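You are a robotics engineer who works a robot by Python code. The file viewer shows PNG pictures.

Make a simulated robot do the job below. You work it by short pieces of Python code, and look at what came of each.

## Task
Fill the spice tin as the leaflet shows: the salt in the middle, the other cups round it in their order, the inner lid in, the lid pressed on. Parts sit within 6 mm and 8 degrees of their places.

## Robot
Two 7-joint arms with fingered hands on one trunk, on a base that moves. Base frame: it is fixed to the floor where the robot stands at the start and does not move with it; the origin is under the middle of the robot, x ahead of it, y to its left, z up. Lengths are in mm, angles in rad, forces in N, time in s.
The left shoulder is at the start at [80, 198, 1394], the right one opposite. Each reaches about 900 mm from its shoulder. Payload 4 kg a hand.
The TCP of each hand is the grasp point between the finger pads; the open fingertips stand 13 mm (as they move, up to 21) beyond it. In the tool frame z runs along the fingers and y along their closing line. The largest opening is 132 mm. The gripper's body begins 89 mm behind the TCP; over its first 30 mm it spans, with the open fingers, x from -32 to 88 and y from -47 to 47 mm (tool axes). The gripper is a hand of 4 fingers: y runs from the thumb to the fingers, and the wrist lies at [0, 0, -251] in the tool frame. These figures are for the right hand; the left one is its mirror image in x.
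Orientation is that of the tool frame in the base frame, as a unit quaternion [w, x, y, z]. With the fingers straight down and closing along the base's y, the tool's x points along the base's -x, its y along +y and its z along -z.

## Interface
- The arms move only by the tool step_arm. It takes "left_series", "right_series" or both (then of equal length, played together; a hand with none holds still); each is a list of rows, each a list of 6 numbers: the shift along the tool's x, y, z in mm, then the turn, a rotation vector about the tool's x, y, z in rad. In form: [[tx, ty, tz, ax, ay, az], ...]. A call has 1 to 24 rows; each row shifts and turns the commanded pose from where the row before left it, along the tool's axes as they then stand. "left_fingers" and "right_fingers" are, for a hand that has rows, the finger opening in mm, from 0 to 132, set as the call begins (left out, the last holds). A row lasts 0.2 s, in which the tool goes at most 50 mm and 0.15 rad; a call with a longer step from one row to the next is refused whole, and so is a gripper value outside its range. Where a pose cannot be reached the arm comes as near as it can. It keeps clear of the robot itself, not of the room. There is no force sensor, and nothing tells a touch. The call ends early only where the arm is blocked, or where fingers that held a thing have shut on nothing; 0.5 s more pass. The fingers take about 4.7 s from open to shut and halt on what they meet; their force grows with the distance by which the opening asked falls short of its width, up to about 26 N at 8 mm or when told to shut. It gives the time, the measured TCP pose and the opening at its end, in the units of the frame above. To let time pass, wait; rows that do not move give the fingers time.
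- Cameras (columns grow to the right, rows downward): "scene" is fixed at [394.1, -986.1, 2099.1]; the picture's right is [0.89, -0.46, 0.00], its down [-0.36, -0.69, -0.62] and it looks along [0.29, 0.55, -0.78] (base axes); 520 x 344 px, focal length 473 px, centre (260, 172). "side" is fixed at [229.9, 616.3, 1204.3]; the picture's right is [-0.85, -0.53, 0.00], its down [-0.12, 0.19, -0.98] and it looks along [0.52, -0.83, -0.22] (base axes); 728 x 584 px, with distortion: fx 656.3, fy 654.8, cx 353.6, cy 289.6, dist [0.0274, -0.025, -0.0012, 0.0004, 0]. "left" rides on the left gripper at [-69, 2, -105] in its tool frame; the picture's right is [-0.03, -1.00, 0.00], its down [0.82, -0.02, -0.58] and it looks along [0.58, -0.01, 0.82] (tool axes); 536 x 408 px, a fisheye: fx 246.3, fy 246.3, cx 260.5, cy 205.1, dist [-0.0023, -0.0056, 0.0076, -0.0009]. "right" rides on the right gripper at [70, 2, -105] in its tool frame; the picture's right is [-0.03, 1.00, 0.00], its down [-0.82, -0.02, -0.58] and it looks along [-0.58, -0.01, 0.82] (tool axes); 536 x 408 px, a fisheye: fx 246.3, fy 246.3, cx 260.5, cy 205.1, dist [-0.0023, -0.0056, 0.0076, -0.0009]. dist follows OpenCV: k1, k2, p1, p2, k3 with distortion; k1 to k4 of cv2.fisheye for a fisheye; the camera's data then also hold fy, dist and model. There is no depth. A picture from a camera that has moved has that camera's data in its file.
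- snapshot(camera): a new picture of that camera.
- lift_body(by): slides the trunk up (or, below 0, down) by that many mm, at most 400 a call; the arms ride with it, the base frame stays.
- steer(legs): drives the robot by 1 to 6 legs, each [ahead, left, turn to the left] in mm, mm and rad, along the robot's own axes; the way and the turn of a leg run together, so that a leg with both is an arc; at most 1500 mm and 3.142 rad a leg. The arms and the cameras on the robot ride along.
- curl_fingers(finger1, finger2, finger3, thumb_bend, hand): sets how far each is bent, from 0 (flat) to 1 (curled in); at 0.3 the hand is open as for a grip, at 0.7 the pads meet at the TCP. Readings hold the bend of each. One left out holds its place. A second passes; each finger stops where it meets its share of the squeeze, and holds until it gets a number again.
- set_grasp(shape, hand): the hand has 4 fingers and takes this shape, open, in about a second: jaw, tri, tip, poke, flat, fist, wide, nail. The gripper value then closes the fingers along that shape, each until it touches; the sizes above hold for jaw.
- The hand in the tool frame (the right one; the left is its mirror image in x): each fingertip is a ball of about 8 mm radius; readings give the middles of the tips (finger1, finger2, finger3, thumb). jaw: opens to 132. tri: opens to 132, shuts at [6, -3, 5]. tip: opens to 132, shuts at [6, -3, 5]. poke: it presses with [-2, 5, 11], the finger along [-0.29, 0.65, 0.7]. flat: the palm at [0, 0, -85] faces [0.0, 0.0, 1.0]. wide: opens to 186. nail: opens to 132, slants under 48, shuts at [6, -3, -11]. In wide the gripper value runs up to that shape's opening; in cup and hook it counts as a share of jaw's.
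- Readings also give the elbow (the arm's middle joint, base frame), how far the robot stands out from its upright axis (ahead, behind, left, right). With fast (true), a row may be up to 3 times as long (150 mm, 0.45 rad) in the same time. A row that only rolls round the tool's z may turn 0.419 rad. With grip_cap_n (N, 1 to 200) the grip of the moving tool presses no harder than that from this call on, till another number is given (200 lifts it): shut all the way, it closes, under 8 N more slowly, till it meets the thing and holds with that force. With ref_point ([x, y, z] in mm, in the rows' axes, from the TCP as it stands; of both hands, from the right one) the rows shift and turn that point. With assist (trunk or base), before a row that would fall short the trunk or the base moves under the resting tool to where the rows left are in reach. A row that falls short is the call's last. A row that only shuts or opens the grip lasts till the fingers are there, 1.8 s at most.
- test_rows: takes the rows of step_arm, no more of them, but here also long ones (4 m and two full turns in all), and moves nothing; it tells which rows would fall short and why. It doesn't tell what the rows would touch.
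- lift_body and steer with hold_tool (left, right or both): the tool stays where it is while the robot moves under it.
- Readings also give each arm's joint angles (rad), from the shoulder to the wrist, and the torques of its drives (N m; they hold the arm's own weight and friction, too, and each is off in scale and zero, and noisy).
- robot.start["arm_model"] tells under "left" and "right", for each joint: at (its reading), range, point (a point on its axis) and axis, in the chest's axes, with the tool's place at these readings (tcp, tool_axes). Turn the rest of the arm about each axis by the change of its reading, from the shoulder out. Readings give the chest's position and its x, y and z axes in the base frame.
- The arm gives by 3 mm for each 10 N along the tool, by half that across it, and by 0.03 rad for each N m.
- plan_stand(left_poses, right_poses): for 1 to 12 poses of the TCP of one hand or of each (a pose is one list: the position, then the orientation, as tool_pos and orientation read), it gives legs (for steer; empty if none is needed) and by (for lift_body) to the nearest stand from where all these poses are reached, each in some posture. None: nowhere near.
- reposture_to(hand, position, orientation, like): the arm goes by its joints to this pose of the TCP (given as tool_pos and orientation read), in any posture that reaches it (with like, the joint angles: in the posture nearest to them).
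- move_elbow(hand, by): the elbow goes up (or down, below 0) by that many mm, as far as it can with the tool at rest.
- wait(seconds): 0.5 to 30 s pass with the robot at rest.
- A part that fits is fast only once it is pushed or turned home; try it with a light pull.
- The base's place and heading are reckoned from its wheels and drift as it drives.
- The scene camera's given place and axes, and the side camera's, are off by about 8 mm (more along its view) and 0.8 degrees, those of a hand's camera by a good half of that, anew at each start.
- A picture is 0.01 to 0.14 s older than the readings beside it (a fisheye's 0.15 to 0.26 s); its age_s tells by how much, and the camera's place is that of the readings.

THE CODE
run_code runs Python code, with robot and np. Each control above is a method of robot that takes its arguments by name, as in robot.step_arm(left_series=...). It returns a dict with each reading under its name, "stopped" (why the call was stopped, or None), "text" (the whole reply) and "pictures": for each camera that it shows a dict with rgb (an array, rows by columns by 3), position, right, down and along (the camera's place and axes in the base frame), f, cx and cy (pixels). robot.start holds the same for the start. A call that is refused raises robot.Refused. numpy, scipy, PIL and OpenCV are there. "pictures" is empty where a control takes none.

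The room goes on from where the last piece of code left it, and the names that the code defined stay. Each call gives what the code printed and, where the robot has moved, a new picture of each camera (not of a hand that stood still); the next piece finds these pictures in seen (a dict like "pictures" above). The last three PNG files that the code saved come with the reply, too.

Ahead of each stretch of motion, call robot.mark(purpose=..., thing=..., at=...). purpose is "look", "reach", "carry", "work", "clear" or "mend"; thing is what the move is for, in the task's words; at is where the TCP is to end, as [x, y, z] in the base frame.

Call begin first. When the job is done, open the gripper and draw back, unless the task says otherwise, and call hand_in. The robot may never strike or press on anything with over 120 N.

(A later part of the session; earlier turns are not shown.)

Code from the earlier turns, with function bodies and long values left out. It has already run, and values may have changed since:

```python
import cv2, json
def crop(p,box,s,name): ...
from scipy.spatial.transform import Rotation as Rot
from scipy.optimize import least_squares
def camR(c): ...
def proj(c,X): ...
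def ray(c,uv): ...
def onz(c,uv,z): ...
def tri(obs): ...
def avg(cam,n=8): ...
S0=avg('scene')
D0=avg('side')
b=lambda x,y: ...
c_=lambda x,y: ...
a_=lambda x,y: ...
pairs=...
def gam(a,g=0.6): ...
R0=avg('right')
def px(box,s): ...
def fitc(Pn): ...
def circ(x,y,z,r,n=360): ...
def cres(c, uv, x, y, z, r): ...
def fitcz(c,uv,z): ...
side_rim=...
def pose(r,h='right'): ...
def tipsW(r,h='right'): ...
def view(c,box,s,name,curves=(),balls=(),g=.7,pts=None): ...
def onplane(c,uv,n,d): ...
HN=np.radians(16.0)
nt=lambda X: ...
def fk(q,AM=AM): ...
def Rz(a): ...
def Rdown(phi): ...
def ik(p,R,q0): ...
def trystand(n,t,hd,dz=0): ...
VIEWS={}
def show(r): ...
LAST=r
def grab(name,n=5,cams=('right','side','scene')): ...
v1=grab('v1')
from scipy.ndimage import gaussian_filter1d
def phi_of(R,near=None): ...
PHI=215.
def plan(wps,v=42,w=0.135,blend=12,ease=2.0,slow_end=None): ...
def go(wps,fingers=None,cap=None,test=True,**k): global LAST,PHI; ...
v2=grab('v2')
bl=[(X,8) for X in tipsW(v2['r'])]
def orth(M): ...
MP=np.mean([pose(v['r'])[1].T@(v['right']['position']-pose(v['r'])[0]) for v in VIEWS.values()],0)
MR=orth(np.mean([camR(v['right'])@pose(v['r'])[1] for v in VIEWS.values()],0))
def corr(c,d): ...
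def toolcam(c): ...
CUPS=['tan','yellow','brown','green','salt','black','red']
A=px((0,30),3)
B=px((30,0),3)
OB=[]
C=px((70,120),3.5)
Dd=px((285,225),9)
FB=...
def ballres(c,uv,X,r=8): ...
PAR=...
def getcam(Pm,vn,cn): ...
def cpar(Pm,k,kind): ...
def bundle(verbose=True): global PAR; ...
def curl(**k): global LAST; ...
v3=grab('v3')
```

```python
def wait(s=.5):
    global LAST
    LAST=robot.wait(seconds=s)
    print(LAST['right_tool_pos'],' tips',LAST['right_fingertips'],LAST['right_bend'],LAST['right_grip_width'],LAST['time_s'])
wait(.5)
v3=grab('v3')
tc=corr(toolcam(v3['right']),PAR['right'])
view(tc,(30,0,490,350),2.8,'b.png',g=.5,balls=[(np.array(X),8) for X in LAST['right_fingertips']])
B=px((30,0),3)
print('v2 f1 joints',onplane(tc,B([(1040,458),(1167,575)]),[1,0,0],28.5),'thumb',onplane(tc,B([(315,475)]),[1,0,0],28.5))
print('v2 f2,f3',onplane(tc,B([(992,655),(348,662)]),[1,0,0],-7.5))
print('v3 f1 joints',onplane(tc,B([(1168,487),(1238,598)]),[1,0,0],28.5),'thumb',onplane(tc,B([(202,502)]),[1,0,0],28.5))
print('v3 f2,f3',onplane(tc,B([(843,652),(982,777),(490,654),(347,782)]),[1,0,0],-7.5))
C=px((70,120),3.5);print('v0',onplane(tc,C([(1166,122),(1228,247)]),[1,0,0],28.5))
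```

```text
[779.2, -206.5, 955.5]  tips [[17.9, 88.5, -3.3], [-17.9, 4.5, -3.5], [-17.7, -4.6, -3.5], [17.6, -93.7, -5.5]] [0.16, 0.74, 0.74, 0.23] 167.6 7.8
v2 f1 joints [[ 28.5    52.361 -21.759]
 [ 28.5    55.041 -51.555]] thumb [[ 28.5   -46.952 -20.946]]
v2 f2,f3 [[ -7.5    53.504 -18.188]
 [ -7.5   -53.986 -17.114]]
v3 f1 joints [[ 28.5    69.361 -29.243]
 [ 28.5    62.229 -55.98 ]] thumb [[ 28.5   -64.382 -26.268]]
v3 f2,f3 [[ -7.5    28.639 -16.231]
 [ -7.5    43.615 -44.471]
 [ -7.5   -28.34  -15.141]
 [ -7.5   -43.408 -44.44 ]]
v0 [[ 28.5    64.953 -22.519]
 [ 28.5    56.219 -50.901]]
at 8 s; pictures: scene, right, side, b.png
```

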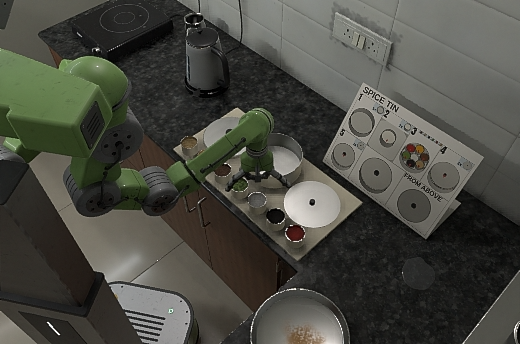

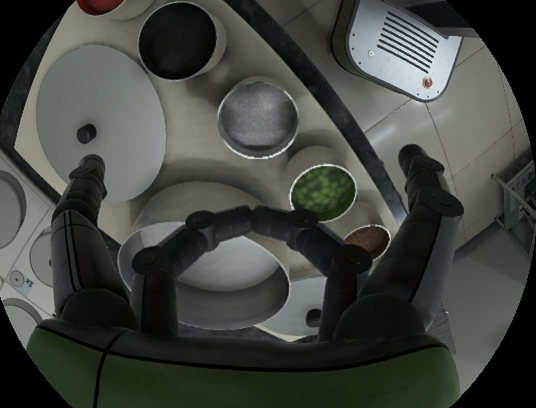

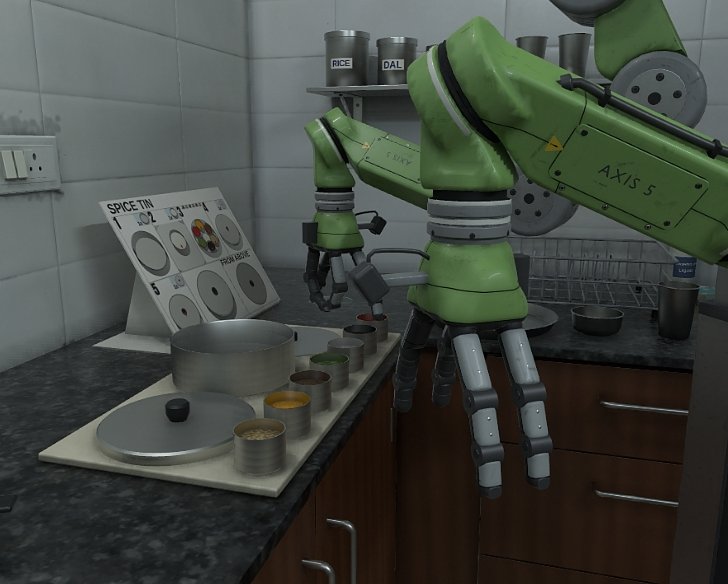

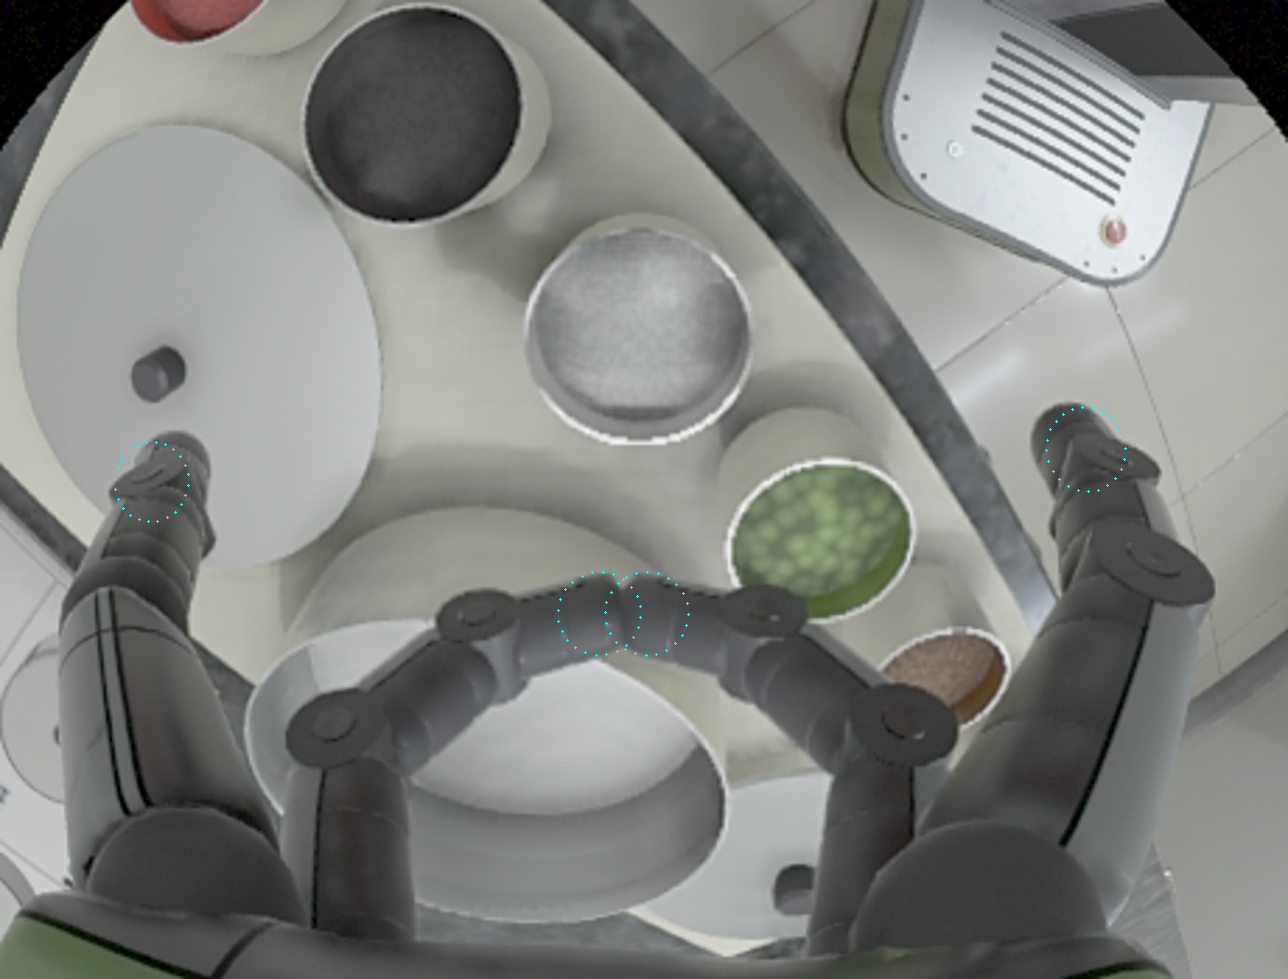

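```python
curl(finger1=0.47,thumb_bend=0.47,finger2=1,finger3=0.58)
wait(1.0)
v4=grab('v4')
view(v4['side'],(285,225,385,335),7,'a.png',g=.55)
```

```text
None [779.2, -206.5, 955.5]  tips [[18.1, 61.9, 6.4], [-18.4, -23.1, -30.2], [-18.4, -29.0, 4.4], [18.9, -48.9, 6.1]] [0.37, 0.93, 0.57, 0.41] 95.8 9.1
[779.2, -206.5, 955.5]  tips [[18.2, 45.2, 5.2], [-18.1, -23.2, -42.5], [-18.4, -29.0, 4.4], [18.0, -39.3, 1.6]] [0.47, 1.0, 0.57, 0.37] 70.6 10.1
at 10 s; pictures: scene, right, side, a.png
```

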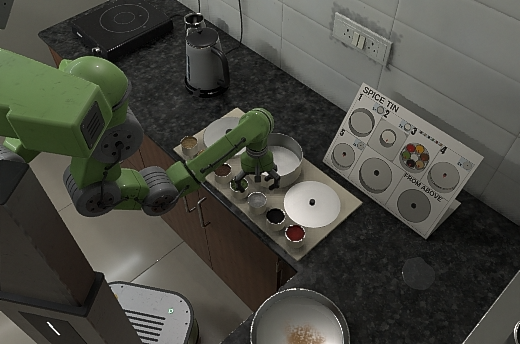

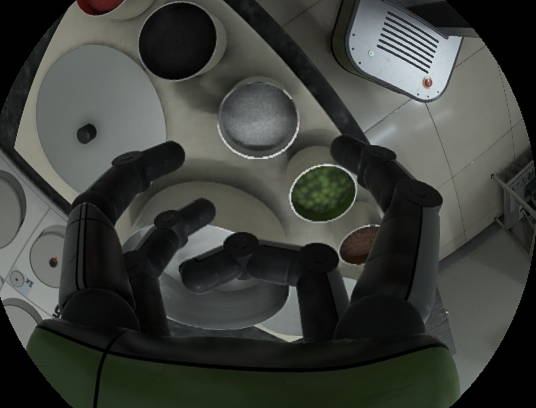

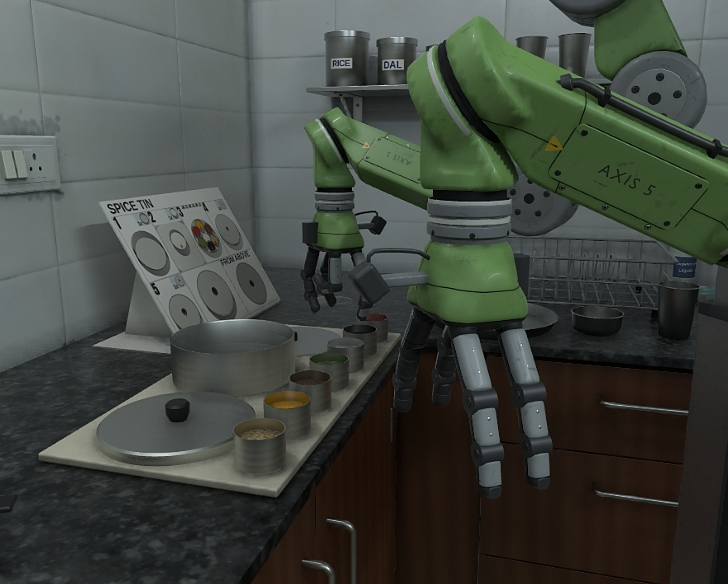

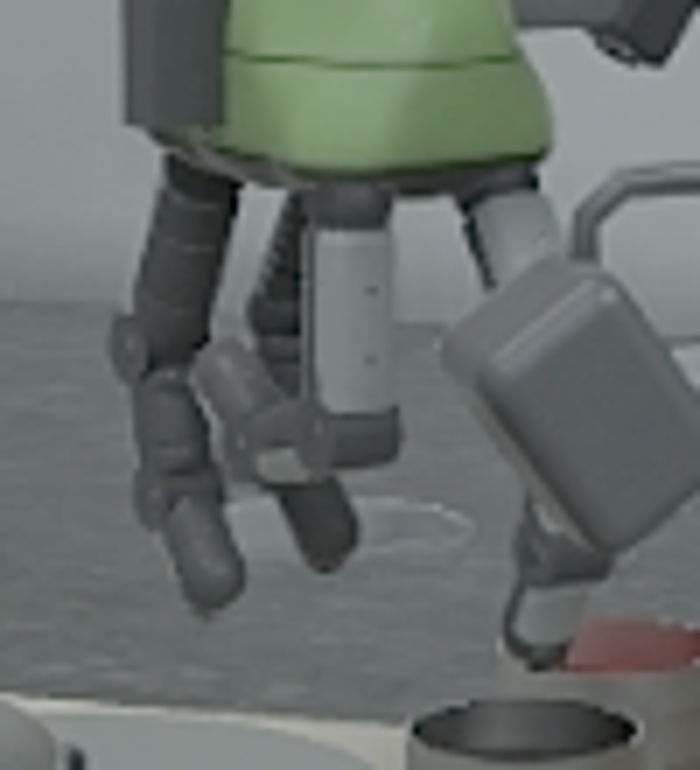

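```python
curl(finger1=0.5,thumb_bend=1,finger3=0.5)
wait(1.0)
v5=grab('v5')
view(v5['side'],(285,225,385,335),7,'a.png',g=.55)
tc=corr(toolcam(v5['right']),PAR['right'])
view(tc,(30,0,460,350),3,'b.png',g=.5,balls=[(np.array(X),8) for X in LAST['right_fingertips']])
tc4=corr(toolcam(v4['right']),PAR['right'])
view(tc4,(30,100,460,350),3,'c.png',g=.5,balls=[(np.array(X),8) for X in v4['r']['right_fingertips']])
```

```text
None [779.2, -206.5, 955.5]  tips [[18.9, 40.7, 5.3], [-18.2, -22.0, -43.8], [-17.5, -41.0, 5.2], [17.9, 26.8, -31.3]] [0.5, 1.0, 0.5, 1.0] 23.8 11.4
[779.2, -206.5, 955.5]  tips [[18.9, 40.7, 5.3], [-18.2, -22.0, -43.8], [-17.5, -41.0, 5.2], [17.5, 29.1, -38.0]] [0.5, 1.0, 0.5, 1.0] 30.1 12.4
at 12 s; pictures: scene, right, side, a.png, b.png, c.png
```

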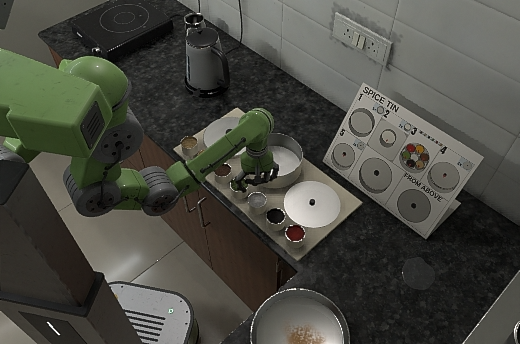

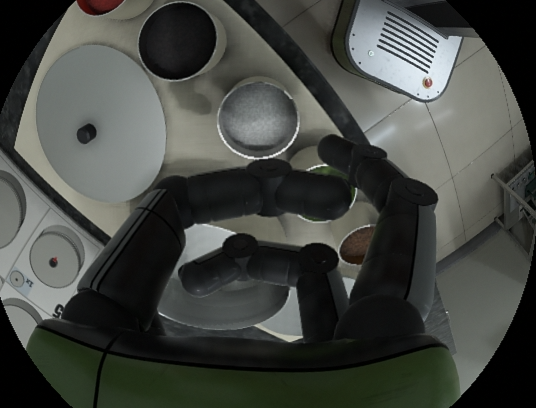

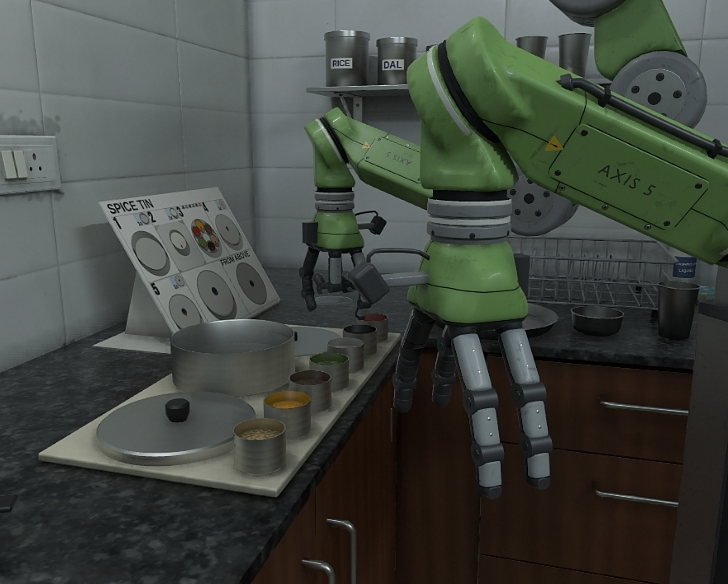

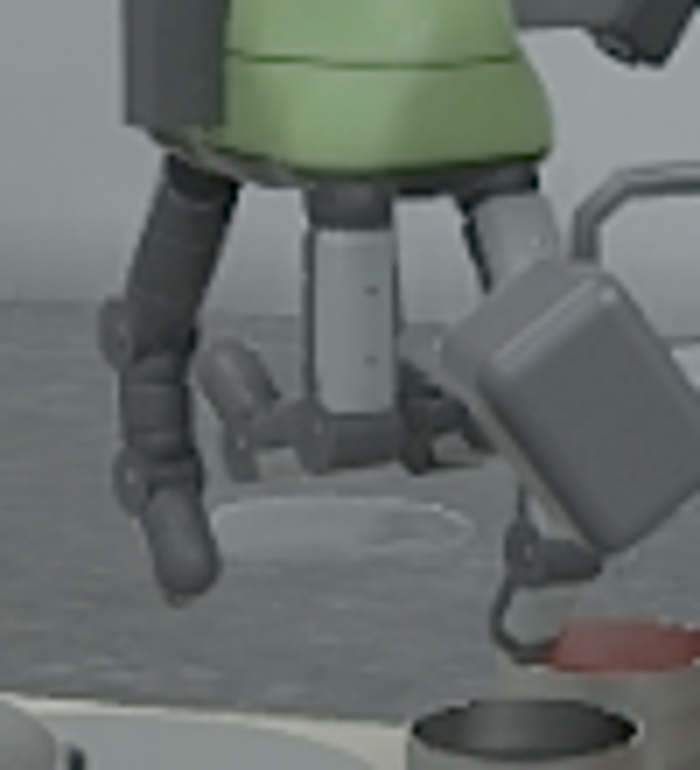

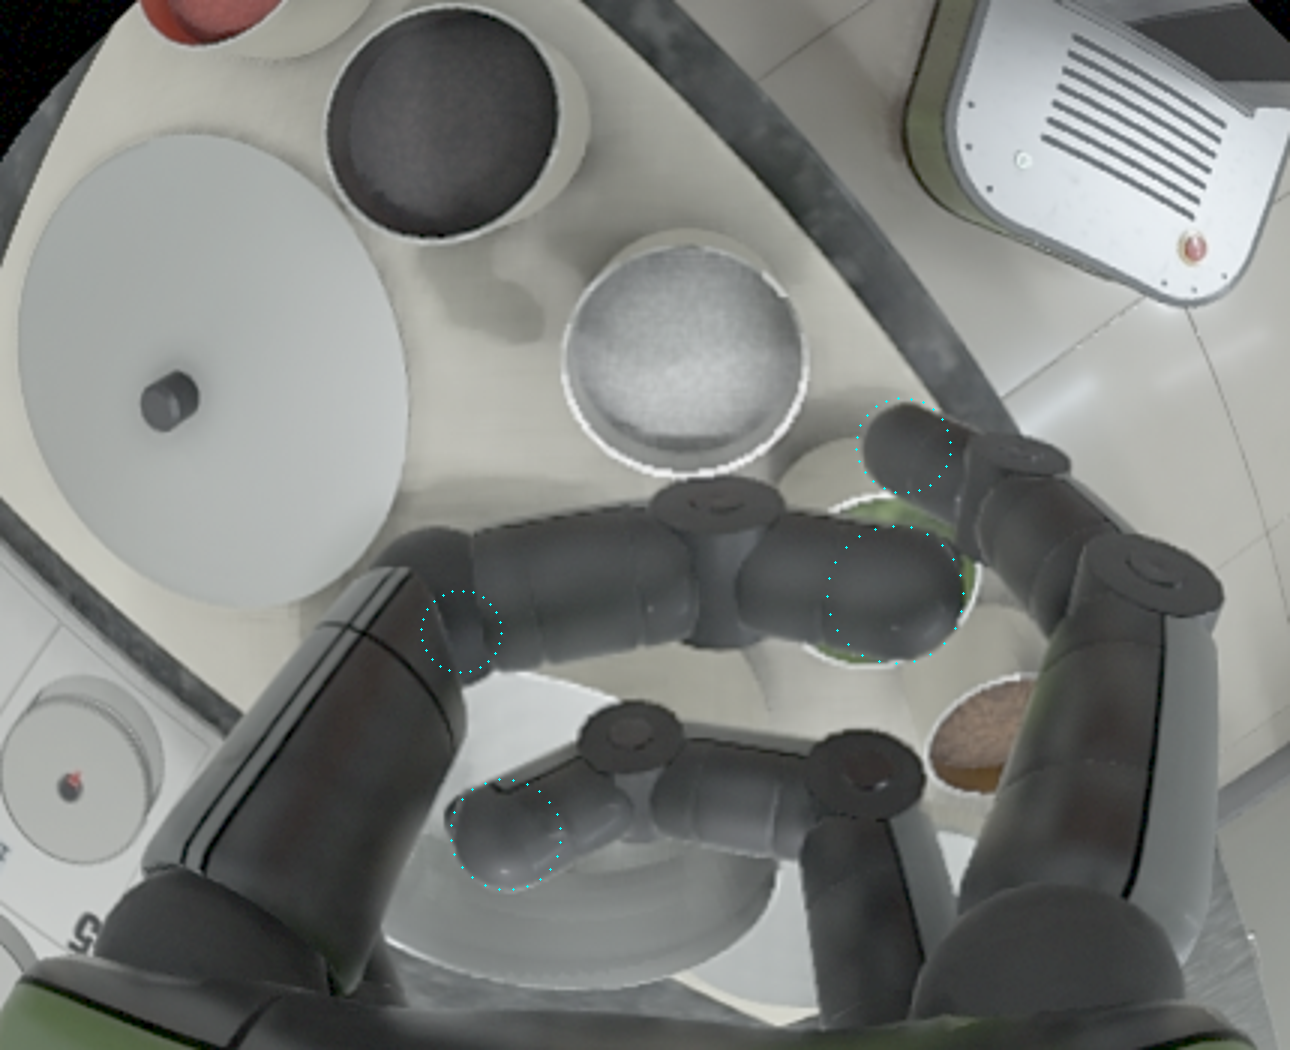

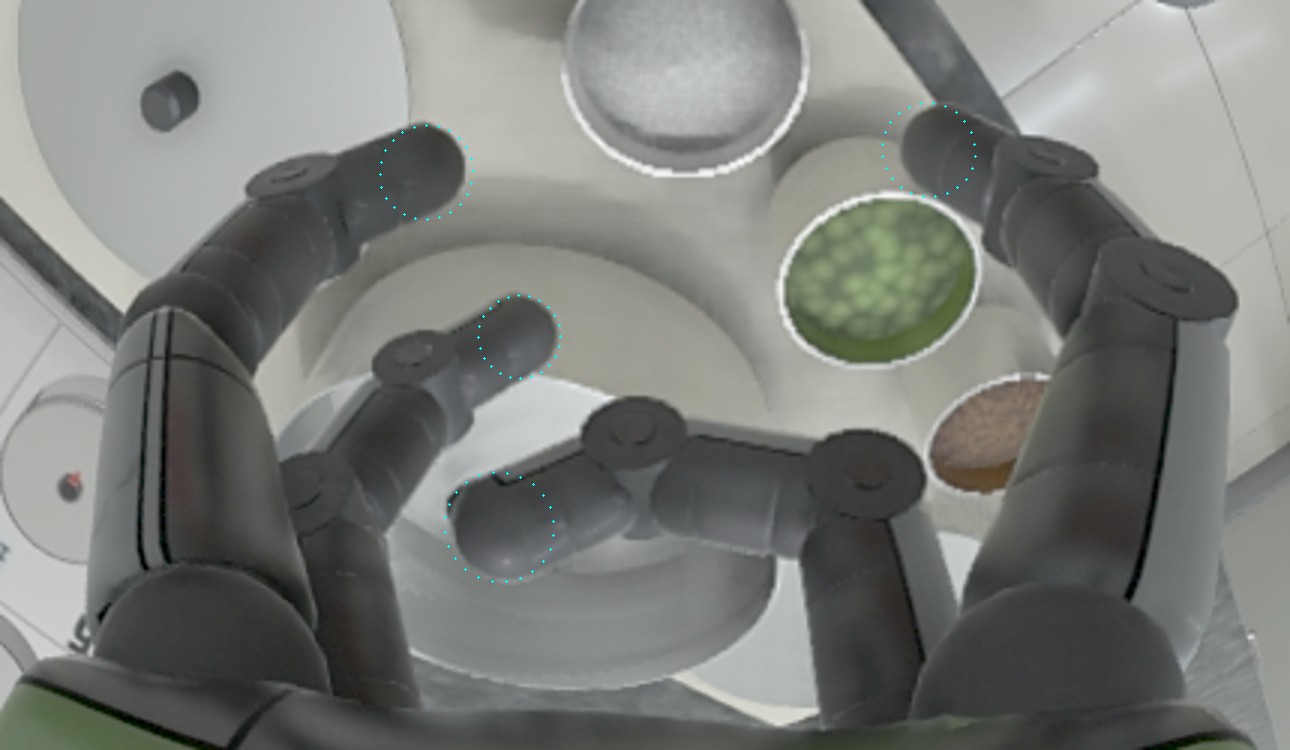

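```python
B=px((30,0),3);B4=px((30,100),3)
print('v5 f1',onplane(tc,B([(1020,453),(1153,572)]),[1,0,0],28.5),onplane(tc,B([(1020,453),(1153,572)]),[1,0,0],27.5))
print('v4 f3',onplane(tc,B4([(413,355),(305,492)]),[1,0,0],-8))
print('thumb',onplane(tc,B([(716,503)]),[1,0,0],28),'f2',onplane(tc,B([(630,735),(866,772)]),[1,0,0],-8))
from scipy.ndimage import map_coordinates
def chain(i,tip):
    x=[18,-18,-18,18][i];s=[1,1,-1,-1][i];y=s*tip[1]
    if tip[2]<-20: J=[(-3,-33),(28,-43)] if i!=3 else [(-5,-33),(30,-42)]
    else:
        ys=[8,29,41,46,74]
        J=[(np.interp(y,ys,[24,41.5,50.5,54,70.5]),np.interp(y,ys,[-12,-15,-17,-17.6,-18])),(np.interp(y,ys,[42,52,56,57.5,59]),np.interp(y,ys,[-42,-46,-48,-49,-49]))]
    return np.array([[x,s*y,tip[2]],[x,s*J[0][0],J[0][1]],[x,s*J[1][0],J[1][1]],[x,s*32,-86]],float)
def spheres(tips,n=8):
    out=[]
    for i,t in enumerate(tips):
        c=chain(i,t);rr=[8,9.3,10.3,12]
        for j in range(3):
            for u in np.linspace(0,1,n): out.append(np.r_[c[j]*(1-u)+c[j+1]*u,rr[j]*(1-u)+rr[j+1]*u])
    return np.array(out)
def handmask(tips,margin=4):
    m=np.zeros((408,536),np.uint8);t=corr(toolcam(R0),PAR['right'])
    yy,xx=np.mgrid[:408:2,:536:2];d=ray(t,np.c_[xx.ravel(),yy.ravel()]);mm=np.zeros(len(d),bool)
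    for s in spheres(tips):
        w=s[:3]-t['position'];L=np.linalg.norm(w);mm|=d@w/L>np.cos(np.arcsin(min(1,(s[3]+margin)/L)))
    m=cv2.resize(mm.reshape(xx.shape).astype(np.uint8),(536,408),interpolation=cv2.INTER_NEAREST)
    yy,xx=np.mgrid[:408,:536];m[yy>334-14*((xx-260)/170)**2]=1;m[np.hypot(xx-260.5,yy-205)>278]=1;m[:2]=1;m[:,:2]=1;m[:,-2:]=1
    return m>0
def detect(c,cp,mode,mask=None,n=48,w=3.,thr=6,ch=None):
    X=circ(*cp,n=n);X2=circ(cp[0],cp[1],cp[2],cp[3]+.5,n=n);u=proj(c,X);t=np.roll(u,-1,0)-np.roll(u,1,0);nn=np.c_[t[:,1],-t[:,0]];nn/=np.linalg.norm(nn,axis=1)[:,None]
    nn*=np.sign(((proj(c,X2)-u)*nn).sum(1))[:,None]
    g=c['rgb'].astype(float);g=g.min(2) if ch is None else ch
    s=np.arange(-w-2,w+2.01,.1);out=[]
    for i in range(n):
        x,y=np.round(u[i]).astype(int)
        if not(2<=x<g.shape[1]-2 and 2<=y<g.shape[0]-2) or (mask is not None and mask[y,x]): continue
        tt=np.array([-nn[i,1],nn[i,0]]);pr=0
        for o in(-1,-.5,0,.5,1):
            q=u[i]+s[:,None]*nn[i]+o*tt;pr=pr+map_coordinates(g,[q[:,1],q[:,0]],order=1,mode='nearest')/5
        pr=gaussian_filter1d(pr,4)
        if mode=='mid': sc=pr-np.maximum(np.roll(pr,18),np.roll(pr,-18))
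        elif mode=='up': sc=(np.roll(pr,-7)-np.roll(pr,7))
        elif mode=='down': sc=-(np.roll(pr,-7)-np.roll(pr,7))
        else: sc=abs(np.roll(pr,-7)-np.roll(pr,7))
        sc[:20]=-99;sc[-20:]=-99;j=sc.argmax()
        if sc[j]>thr and 21<j<len(s)-22: out.append(u[i]+s[j]*nn[i])
    return np.array(out).reshape(-1,2)
def addview(vn,objs,w=3,cn='right',sg=.6):
    global OB
    OB=[o for o in OB if not(o[0]==vn and o[1]==cn and o[2] in objs)]
    c=getcam(PAR,vn,cn);m=handmask(VIEWS[vn]['r']['right_fingertips']) if cn=='right' else None;al=[np.zeros((0,2))]
    for k in objs:
        uv=detect(c,cpar(PAR,k,'mid'),'mid',m,n=72 if k.startswith('tin') else 32,w=w,thr=10)
        if len(uv)>=3: OB.append((vn,cn,k,'mid',uv,sg));al.append(uv)
        if cn=='right' and not k.startswith(('tin','salt')):
            uv=detect(c,cpar(PAR,k,'in'),'up',m,n=24,w=w,thr=18)
            if len(uv)>=3: OB.append((vn,cn,k,'in',uv,sg));al.append(uv)
    return np.vstack(al)
OB=[o for o in OB if o[0]!='v2']
p4=addview('v4',['black','salt','green','tin','red'],4)
p5=addview('v5',['brown'],4)
p1=addview('v1',['black','salt','green','brown','yellow','tan','tin'])
for k in CUPS+['tin']:
    u=np.array(pairs[k][0]);cp=cpar(PAR,k,'mid');OB.append(('v0','scene',k,'mid',proj(S0,circ(*cp,n=6))+u-proj(S0,cp[:3]),.6))
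bundle(False)
p0=addview('v0',CUPS+['tin'],2,'scene',.5)
p4=addview('v4',['black','salt','green','tin','red'],2.5)
bundle()
view(v4['right'],(30,0,460,350),3,'a.png',pts=p4);view(v1['right'],(0,30,400,330),3,'b.png',pts=p1);view(S0,(165,100,375,270),5,'c.png',pts=p0)
```

```text
v5 f1 [[ 28.5    49.916 -20.287]
 [ 28.5    53.494 -50.975]] [[ 27.5    51.132 -17.79 ]
 [ 27.5    54.811 -49.351]]
v4 f3 [[ -8.    -42.468 -14.589]
 [ -8.    -49.908 -46.44 ]]
thumb [[ 28.      8.422 -34.978]] f2 [[ -8.     -3.903 -33.572]
 [ -8.     27.924 -41.799]]
right [5.58 4.54 0.71 0.56 7.98 1.02] +- [0.44 0.42 0.54 2.18 2.55 2.11]
side [ 2.79 -3.11 -4.32  2.52  2.26  0.77] +- [2.64 1.84 3.93 1.55 2.63 2.46]
scene [-9.24  3.12 14.46 -1.09 -0.74 -4.96] +- [8.29 7.29 6.55 4.87 5.53 4.17]
cupz [894.21] +- [0.62]
cupr [28.57] +- [0.1]
tinz [917.78] +- [0.71]
tinr [91.71] +- [0.44]
tin [ 895.74 -100.2 ] +- [0.9 0.6]
half [1.08] +- [0.06]
ballr [7.99] +- [0.18]
tan [677.06  98.52] +- [0.83 1.04]
yellow [703.24  14.82] +- [0.62 0.74]
brown [725.5  -63.86] +- [0.47 0.52]
green [ 747.57 -142.5 ] +- [0.39 0.4 ]
salt [ 769.76 -221.08] +- [0.41 0.42]
black [ 791.86 -299.61] +- [0.5  0.57]
red [ 814.04 -378.07] +- [0.71 0.85]
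v0 side tin 14 0.02/0.21; v0 side tan 12 -0.16/0.24; v0 side yellow 11 -0.12/0.21; v0 side brown 8 -0.02/0.25; v0 side green 8 0.03/0.15; v0 side salt 8 -0.05/0.17; v0 side black 8 -0.22/0.23; v0 side red 8 -0.05/0.21; v5 right brown 5 0.18/0.16; v5 right brown 4 -0.21/0.17; v1 right black 17 0.19/0.26; v1 right black 24 -0.05/0.13; v1 right salt 4 -0.55/0.24; v1 right green 27 0.14/0.13; v1 right green 22 -0.07/0.13; v1 right brown 32 0.25/0.20; v1 right brown 24 -0.13/0.14; v1 right yellow 24 0.20/0.18; v1 right yellow 24 -0.21/0.21; v1 right tan 7 0.21/0.23; v1 right tan 8 -0.14/0.18; v1 right tin 17 -0.04/0.25; v0 scene tan 17 0.05/0.47; v0 scene yellow 5 0.01/0.22; v0 scene brown 21 0.17/0.18; v0 scene green 30 0.04/0.18; v0 scene salt 29 -0.05/0.18; v0 scene black 30 0.07/0.30; v0 scene red 23 0.02/0.11; v0 scene tin 22 0.03/0.36; v4 right black 26 0.01/0.19; v4 right black 24 0.12/0.10; v4 right salt 24 -0.24/0.26; v4 right green 22 0.17/0.15; v4 right green 16 -0.13/0.14; v4 right tin 12 -0.01/0.21; v4 right red 5 0.03/0.12; v4 right red 7 0.05/0.05; v2 right 3 [ 0.6  1.3  0.8  0.4 -0.7]; v2 right 2 [ 0.3  0.5 -0.2 -0.5 -1.1]; v2 right 0 [ 1.   0.4 -0.4 -0.9 -1.2]; v2 right 1 [-1.7 -1.7 -1.  -0.1  0.8]; v0 right 3 [-0.5 -0.1  0.3  0.  -0.7]; v0 right 2 [-1.  -0.3  0.8  0.8]; v0 right 0 [1.2 1.4 1.3 1.  0.2]; v0 right 1 [-0.3 -0.5 -0.2  0.1]; v2 side 2 [ 0.6  0.5 -0.3 -0.8 -0.5]; v2 side 3 [-0.3 -0.3 -0.3 -0.1]; v2 side 1 [ 1.   0.5  0.1 -0.6]; v2 side 0 [ 0.  -0.2  0.2]; 
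right [5.64 4.51 0.7  0.82 8.34 1.09] +- [0.44 0.41 0.54 2.08 2.48 2.1 ]
side [ 2.36 -2.85 -4.3   2.3   1.81  0.36] +- [2.63 1.79 3.83 1.51 2.62 2.44]
scene [-6.6  -0.08 21.96  1.34  1.26 -5.28] +- [5.86 5.86 5.44 3.93 3.98 2.95]
cupz [894.18] +- [0.62]
cupr [28.6] +- [0.1]
tinz [917.89] +- [0.7]
tinr [91.61] +- [0.39]
tin [ 895.55 -100.09] +- [0.82 0.58]
half [1.1] +- [0.06]
ballr [7.99] +- [0.18]
tan [677.22  98.61] +- [0.82 1.03]
yellow [703.3   14.91] +- [0.61 0.74]
brown [725.53 -63.82] +- [0.47 0.52]
green [ 747.6  -142.49] +- [0.39 0.4 ]
salt [ 769.82 -221.09] +- [0.41 0.43]
black [ 791.89 -299.63] +- [0.49 0.57]
red [ 814.08 -378.16] +- [0.68 0.84]
d_v1 [-0.03 -0.15 -0.1  -0.09  0.39 -0.29] +- [0.37 0.35 0.33 1.26 1.33 1.19]
d_v2 [-0. -0. -0. -0.  0.  0.] +- [0.4 0.4 0.4 1.5 1.5 1.5]
d_v4 [ 0.21 -0.23 -0.05 -0.37 -0.42 -0.07] +- [0.35 0.34 0.32 1.28 1.32 1.22]
d_v5 [ 0.06 -0.09 -0.   -0.26 -0.21  0.16] +- [0.36 0.36 0.39 1.4  1.35 1.48]
at 12 s; pictures: a.png, b.png, c.png
```

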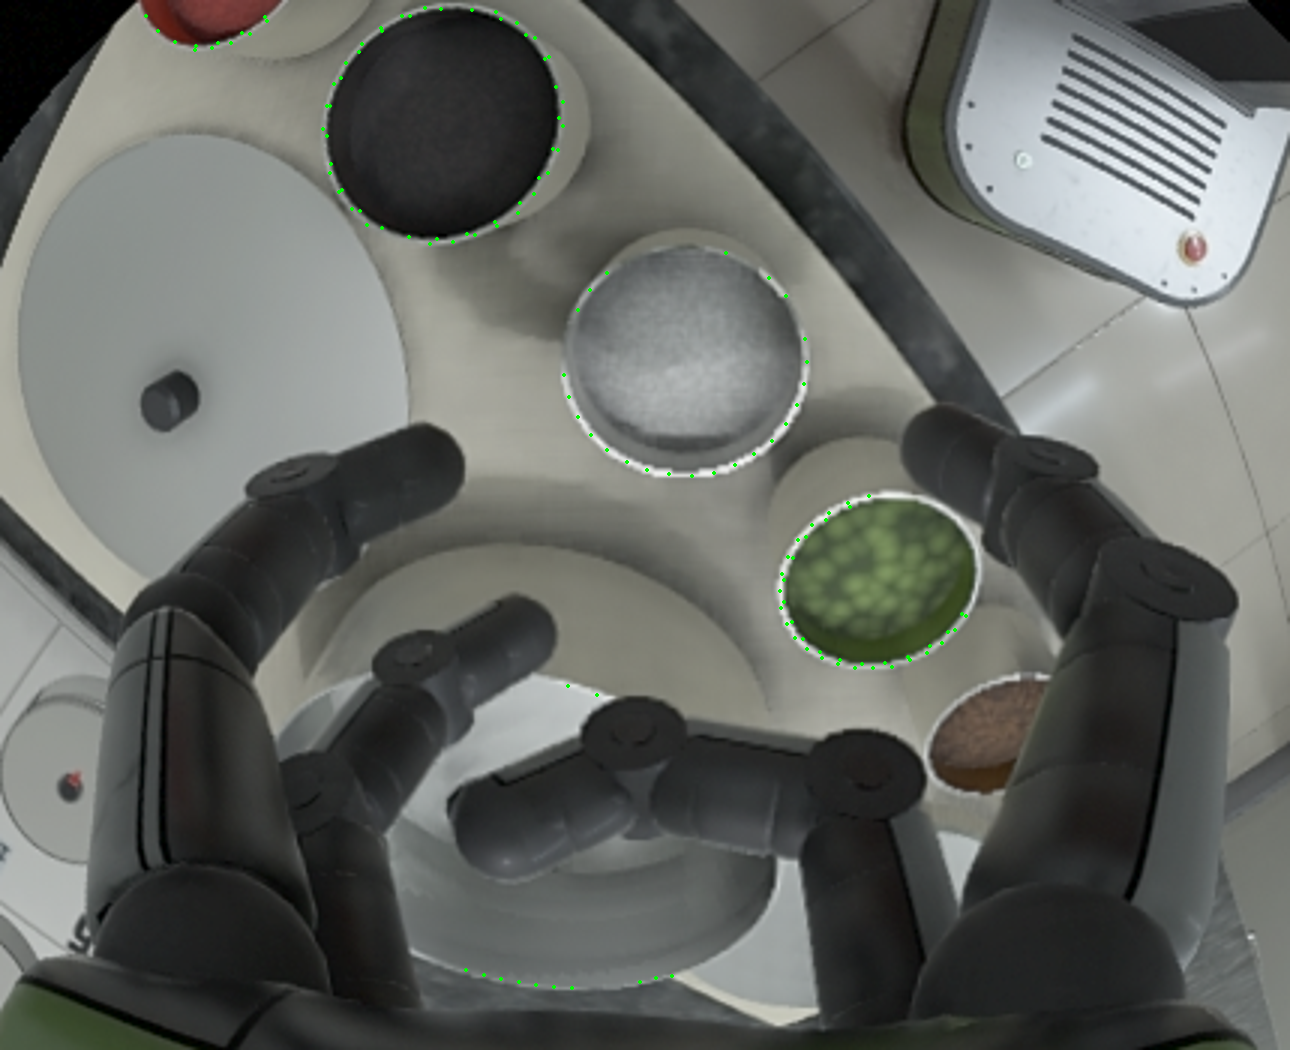

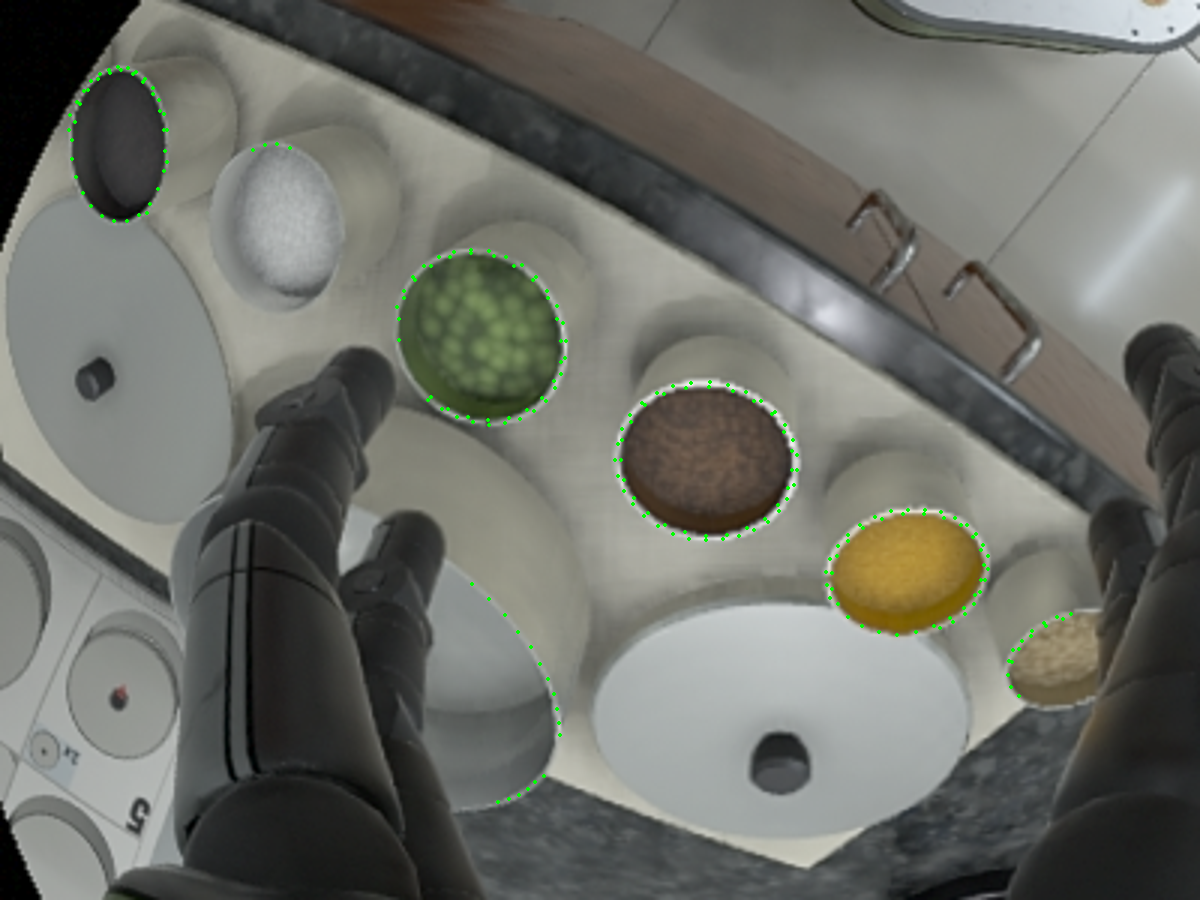

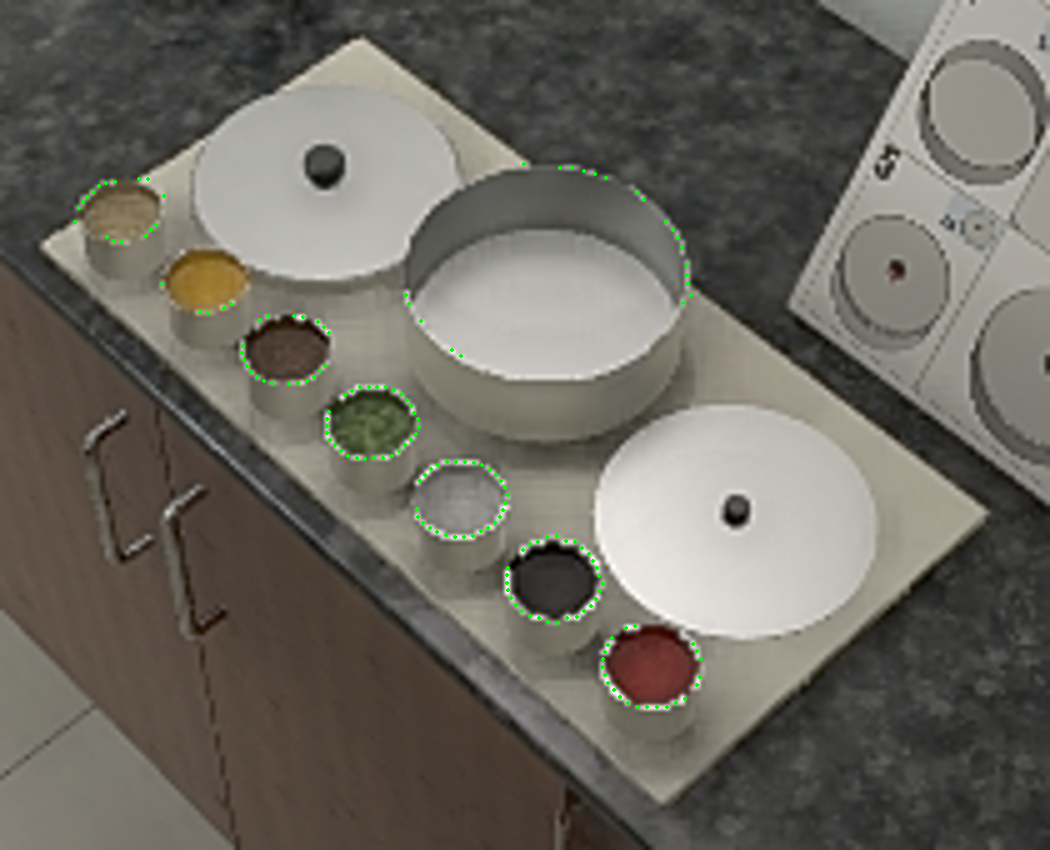

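```python
def Rof(s): return Rot.from_rotvec([np.radians(s[4]),np.radians(s[5]),0]).as_matrix()@Rdown(s[3])
def state(r=None,near=None):
    p,R=pose(r or LAST);z=R[:,2];ax=np.cross([0,0,-1.],z);n=np.linalg.norm(ax);ax=ax/max(n,1e-12)*np.arcsin(n)
    return np.r_[p,phi_of(Rot.from_rotvec(-ax).as_matrix()@R,near),np.degrees(ax[:2])]
def W(p,phi,tilt=0,az=0):
    # the top of the hand leans by tilt degrees toward azimuth az
    a=np.radians(az)+HN;return np.r_[p,phi,-tilt*np.sin(a),tilt*np.cos(a)]
def plan(wps,v=42,w=0.135,blend=12,ease=2.0,slow_end=None,s0=None):
    K=np.array([state() if s0 is None else s0]+list(wps),float)
    dist=lambda D:np.maximum(np.linalg.norm(np.diff(D[:,:3],axis=0),axis=1),np.radians(np.linalg.norm(np.diff(D[:,3:],axis=0),axis=1))*v/w)+1e-7
    s=np.r_[0,np.cumsum(dist(K))];N=max(int(s[-1]*2),20);u=np.linspace(0,s[-1],N)
    D=np.array([np.interp(u,s,K[:,i]) for i in range(6)]).T
    if len(wps)>1 and blend:
        m=N-1;X=np.r_[2*D[0]-D[m:0:-1],D,2*D[-1]-D[-2::-1]]
        D=gaussian_filter1d(X,blend*N/s[-1],axis=0)[m:m+N];D+=np.linspace(K[0]-D[0],K[-1]-D[-1],N)
    ds=dist(D);S=np.cumsum(ds)-ds/2;Lg=ds.sum();acc=v/ease
    sp=np.minimum(v,np.minimum(np.sqrt(2*acc*S),np.sqrt(2*(slow_end or acc)*(Lg-S))))
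    T=np.r_[0,np.cumsum(ds/sp)];n=int(np.ceil(T[-1]));tt=np.linspace(0,T[-1],n+1)
    Q=np.array([np.interp(tt,T,D[:,i]) for i in range(6)]).T;Rs=[Rof(q) for q in Q]
    rows=[np.r_[Rs[i].T@(Q[i+1,:3]-Q[i,:3]),Rot.from_matrix(Rs[i].T@Rs[i+1]).as_rotvec()].tolist() for i in range(n)]
    return rows,Q
def go(wps,fingers=None,cap=None,**k):
    global LAST,PHI
    rows,Q=plan(wps,**k);assert len(rows)<=24,len(rows)
    t=robot.test_rows(right_series=rows)['text']
    assert t.startswith('every row'),t
    kw={}
    if fingers is not None: kw['right_fingers']=fingers
    if cap is not None: kw['grip_cap_n']=cap
    LAST=robot.step_arm(right_series=rows,**kw)
    s=state(near=wps[-1][3]);PHI=s[3]
    print(len(rows),'rows; stopped',LAST['stopped'],'state',s.round(1),'err',(s-wps[-1]).round(2),'q',LAST['right_joint angles'],'chest',LAST['chest position'])
    print(' tips',LAST['right_fingertips'],LAST['right_bend'])
    assert LAST['stopped'] is None
def mark(purpose,thing,s): robot.mark(purpose=purpose,thing=thing,at=[round(float(x),1) for x in s[:3]])
RC=29.4
def TIPS(y1,y3=None): return [[18,y1,5],[-18,-22,-43.8],[-18,-(y1 if y3 is None else y3),5],[18,29,-38]]
def clear_(s,tips,cups,tin=None):
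    sp=spheres(tips,12);X=s[:3]+sp[:,:3]@Rof(s).T;o={}
    tin=PAR['tin'] if tin is None else tin
    for k,(x,y,z) in cups.items():
        o[k]=float((np.hypot(np.maximum(np.hypot(X[:,0]-x,X[:,1]-y)-RC,0),np.maximum(X[:,2]-z,0))-sp[:,3]).min().round(1))
    o['tin']=float((np.hypot(np.maximum(abs(np.hypot(*(X[:,:2]-tin).T)-PAR['tinr'][0])-.8,0),np.maximum(X[:,2]-PAR['tinz'][0],0))-sp[:,3]).min().round(1))
    return o
CZ=PAR['cupz'][0]
g=W([*PAR['salt'],CZ-6+5],230)
print(clear_(g,TIPS(41),{k:(*PAR[k],CZ) for k in CUPS}))
mark('reach','salt cup',g)
go([g+[0,0,26,0,0,0],g],v=24,blend=7,slow_end=5)
wait(.5)
v6=grab('v6',3)
view(getcam(PAR,'v6','right'),(100,40,440,320),3.5,'a.png',curves=[circ(*cpar(PAR,k,'mid'),n=60) for k in CUPS])
```

```text
{'tan': 264.7, 'yellow': 178.7, 'brown': 100.6, 'green': 36.8, 'salt': 7.4, 'black': 35.6, 'red': 99.0, 'tin': 42.3}
6 rows; stopped None state [ 770.3 -221.3  892.8  230.3    0.1    0.2] err [ 0.48 -0.21 -0.38  0.33  0.13  0.22] q [0.846, -0.447, 0.92, 1.316, 2.339, 2.246, -0.351] chest [227.6, -171.1, 1398.3]
 tips [[18.9, 40.7, 5.3], [-18.2, -22.0, -43.8], [-17.5, -41.0, 5.2], [17.5, 29.1, -38.0]] [0.5, 1.0, 0.5, 1.0]
[770.4, -221.4, 893.1]  tips [[18.9, 40.7, 5.3], [-18.2, -22.0, -43.8], [-17.5, -41.0, 5.2], [17.5, 29.1, -38.0]] [0.5, 1.0, 0.5, 1.0] 30.1 14.3
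at 14 s; pictures: scene, right, side, a.png
```

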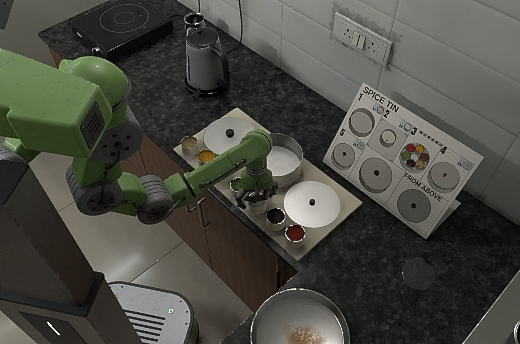

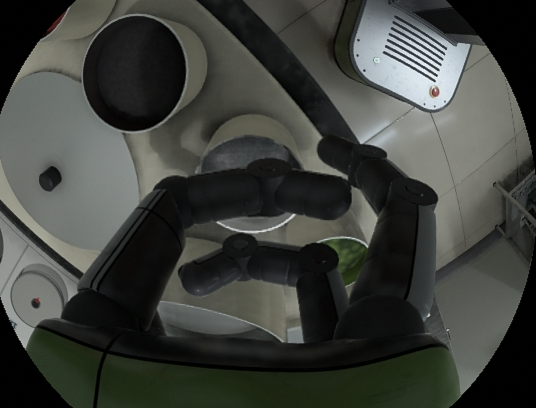

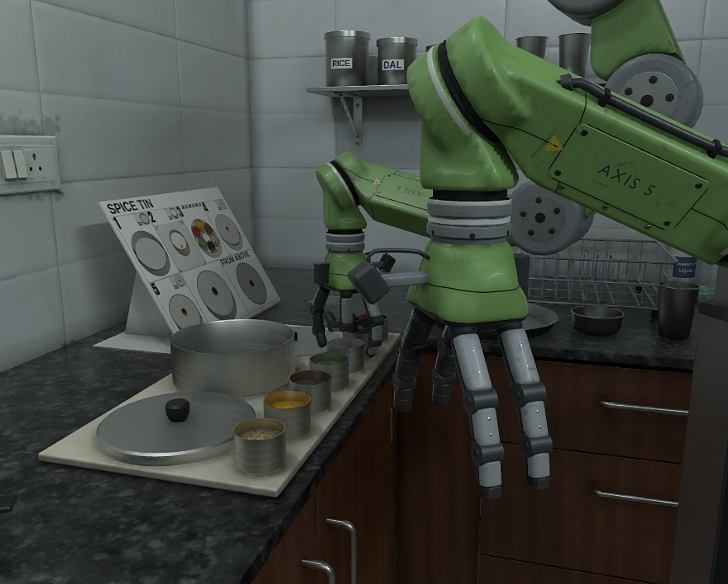

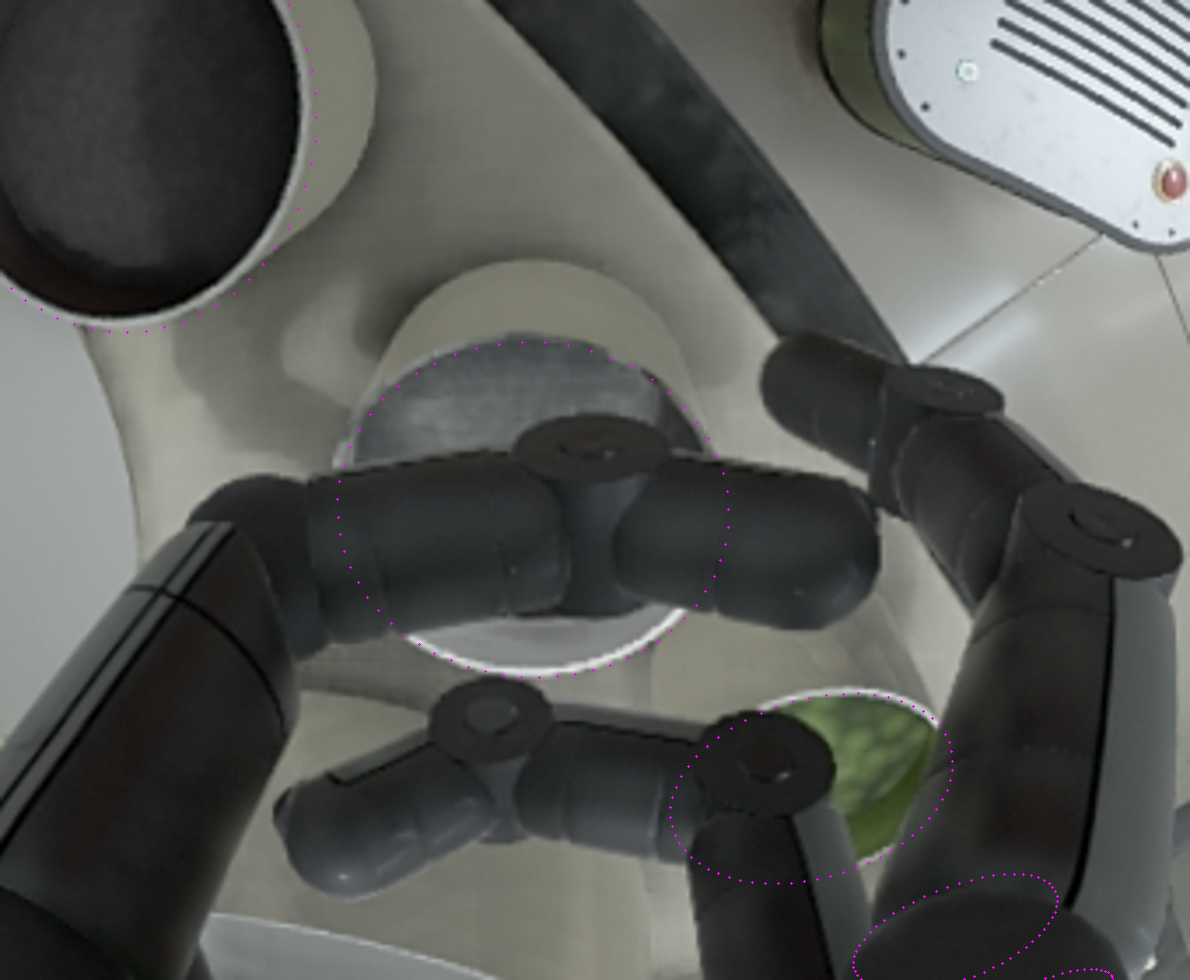

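```python
def fixcam(v):
    if 'raw' in v: return
    p,R=pose(v['r']);c=v['right'];v['raw']=(c['position'].copy(),camR(c))
    v['diff']=np.r_[R.T@(c['position']-p)-MP,1e3*Rot.from_matrix(orth(camR(c))@R@MR.T).as_rotvec()]
    c['position']=(c['position']+p+R@MP)/2;c['right'],c['down'],c['along']=orth(camR(c)+MR@R.T)
for k,v in VIEWS.items(): fixcam(v);print(k,v['diff'])
_grab=grab
def grab(name,n=3,cams=('right','side','scene')):
    v=_grab(name,n,cams);fixcam(v);return v
p6=addview('v6',['black','salt','green','tin'],4.5)
bundle(False);print({k:v for k,v in PAR.items() if k.startswith('d_')})
curl(finger1=0.62,finger3=0.62)
wait(.5)
v7=grab('v7')
view(getcam(PAR,'v7','right'),(100,40,440,320),3.5,'a.png',curves=[circ(*cpar(PAR,k,'mid'),n=60) for k in CUPS],pts=p6)
```

```text
v1 [-0.624  0.615 -0.102 -1.381 -0.438 -1.746]
v2 [ 0.027 -0.497  0.225  1.245  0.526 -0.256]
v0 [ 0.597 -0.118 -0.123  0.136 -0.088  2.002]
v3 [ 0.078 -0.629  0.326  1.174  0.412 -0.376]
v4 [ 0.078 -0.629  0.326  1.174  0.412 -0.376]
v5 [ 0.078 -0.629  0.326  1.174  0.412 -0.376]
v6 [ 0.917  0.126  0.299 -1.748  0.352 -1.195]
right [5.69 4.54 0.85 0.41 8.77 1.1 ] +- [0.42 0.39 0.53 1.92 2.38 2.03]
side [ 2.65 -2.25 -2.01  1.71  2.1   0.21] +- [2.58 1.71 3.51 1.44 2.56 2.29]
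scene [-5.14  0.33 23.    1.19  2.13 -4.94] +- [5.62 5.82 5.   3.9  3.82 2.9 ]
cupz [894.3] +- [0.57]
cupr [28.55] +- [0.09]
tinz [918.06] +- [0.63]
tinr [91.49] +- [0.36]
tin [ 895.37 -100.38] +- [0.74 0.56]
half [1.] +- [0.05]
ballr [8.] +- [0.17]
tan [677.21  98.  ] +- [0.8  0.97]
yellow [703.32  14.41] +- [0.6  0.71]
brown [725.57 -64.22] +- [0.45 0.5 ]
green [ 747.7  -142.82] +- [0.37 0.38]
salt [ 769.93 -221.4 ] +- [0.38 0.37]
black [ 792.04 -299.93] +- [0.46 0.47]
red [ 814.24 -378.45] +- [0.65 0.7 ]
{'d_v1': array([ 0.028, -0.144, -0.178, -0.112,  0.187, -0.444]), 'd_v2': array([ 0.,  0., -0., -0.,  0., -0.]), 'd_v4': array([-0.206, -0.357, -0.232, -0.093,  0.108,  0.392]), 'd_v5': array([-0.08 , -0.137,  0.049, -0.454,  0.306,  0.132]), 'd_v6': array([ 0.647,  0.17 ,  0.277, -0.025, -0.819, -0.29 ])}
None [769.4, -220.1, 893.0]  tips [[18.3, 27.7, 7.1], [-18.2, -22.0, -43.8], [-17.5, -27.7, 6.8], [17.5, 29.1, -38.0]] [0.58, 1.0, 0.57, 1.0] 30.1 15.2
[769.4, -220.1, 893.0]  tips [[18.3, 27.7, 7.1], [-18.2, -22.0, -43.8], [-17.5, -27.7, 6.8], [17.5, 29.1, -38.0]] [0.58, 1.0, 0.57, 1.0] 30.1 15.7
at 16 s; pictures: scene, side, a.png
```

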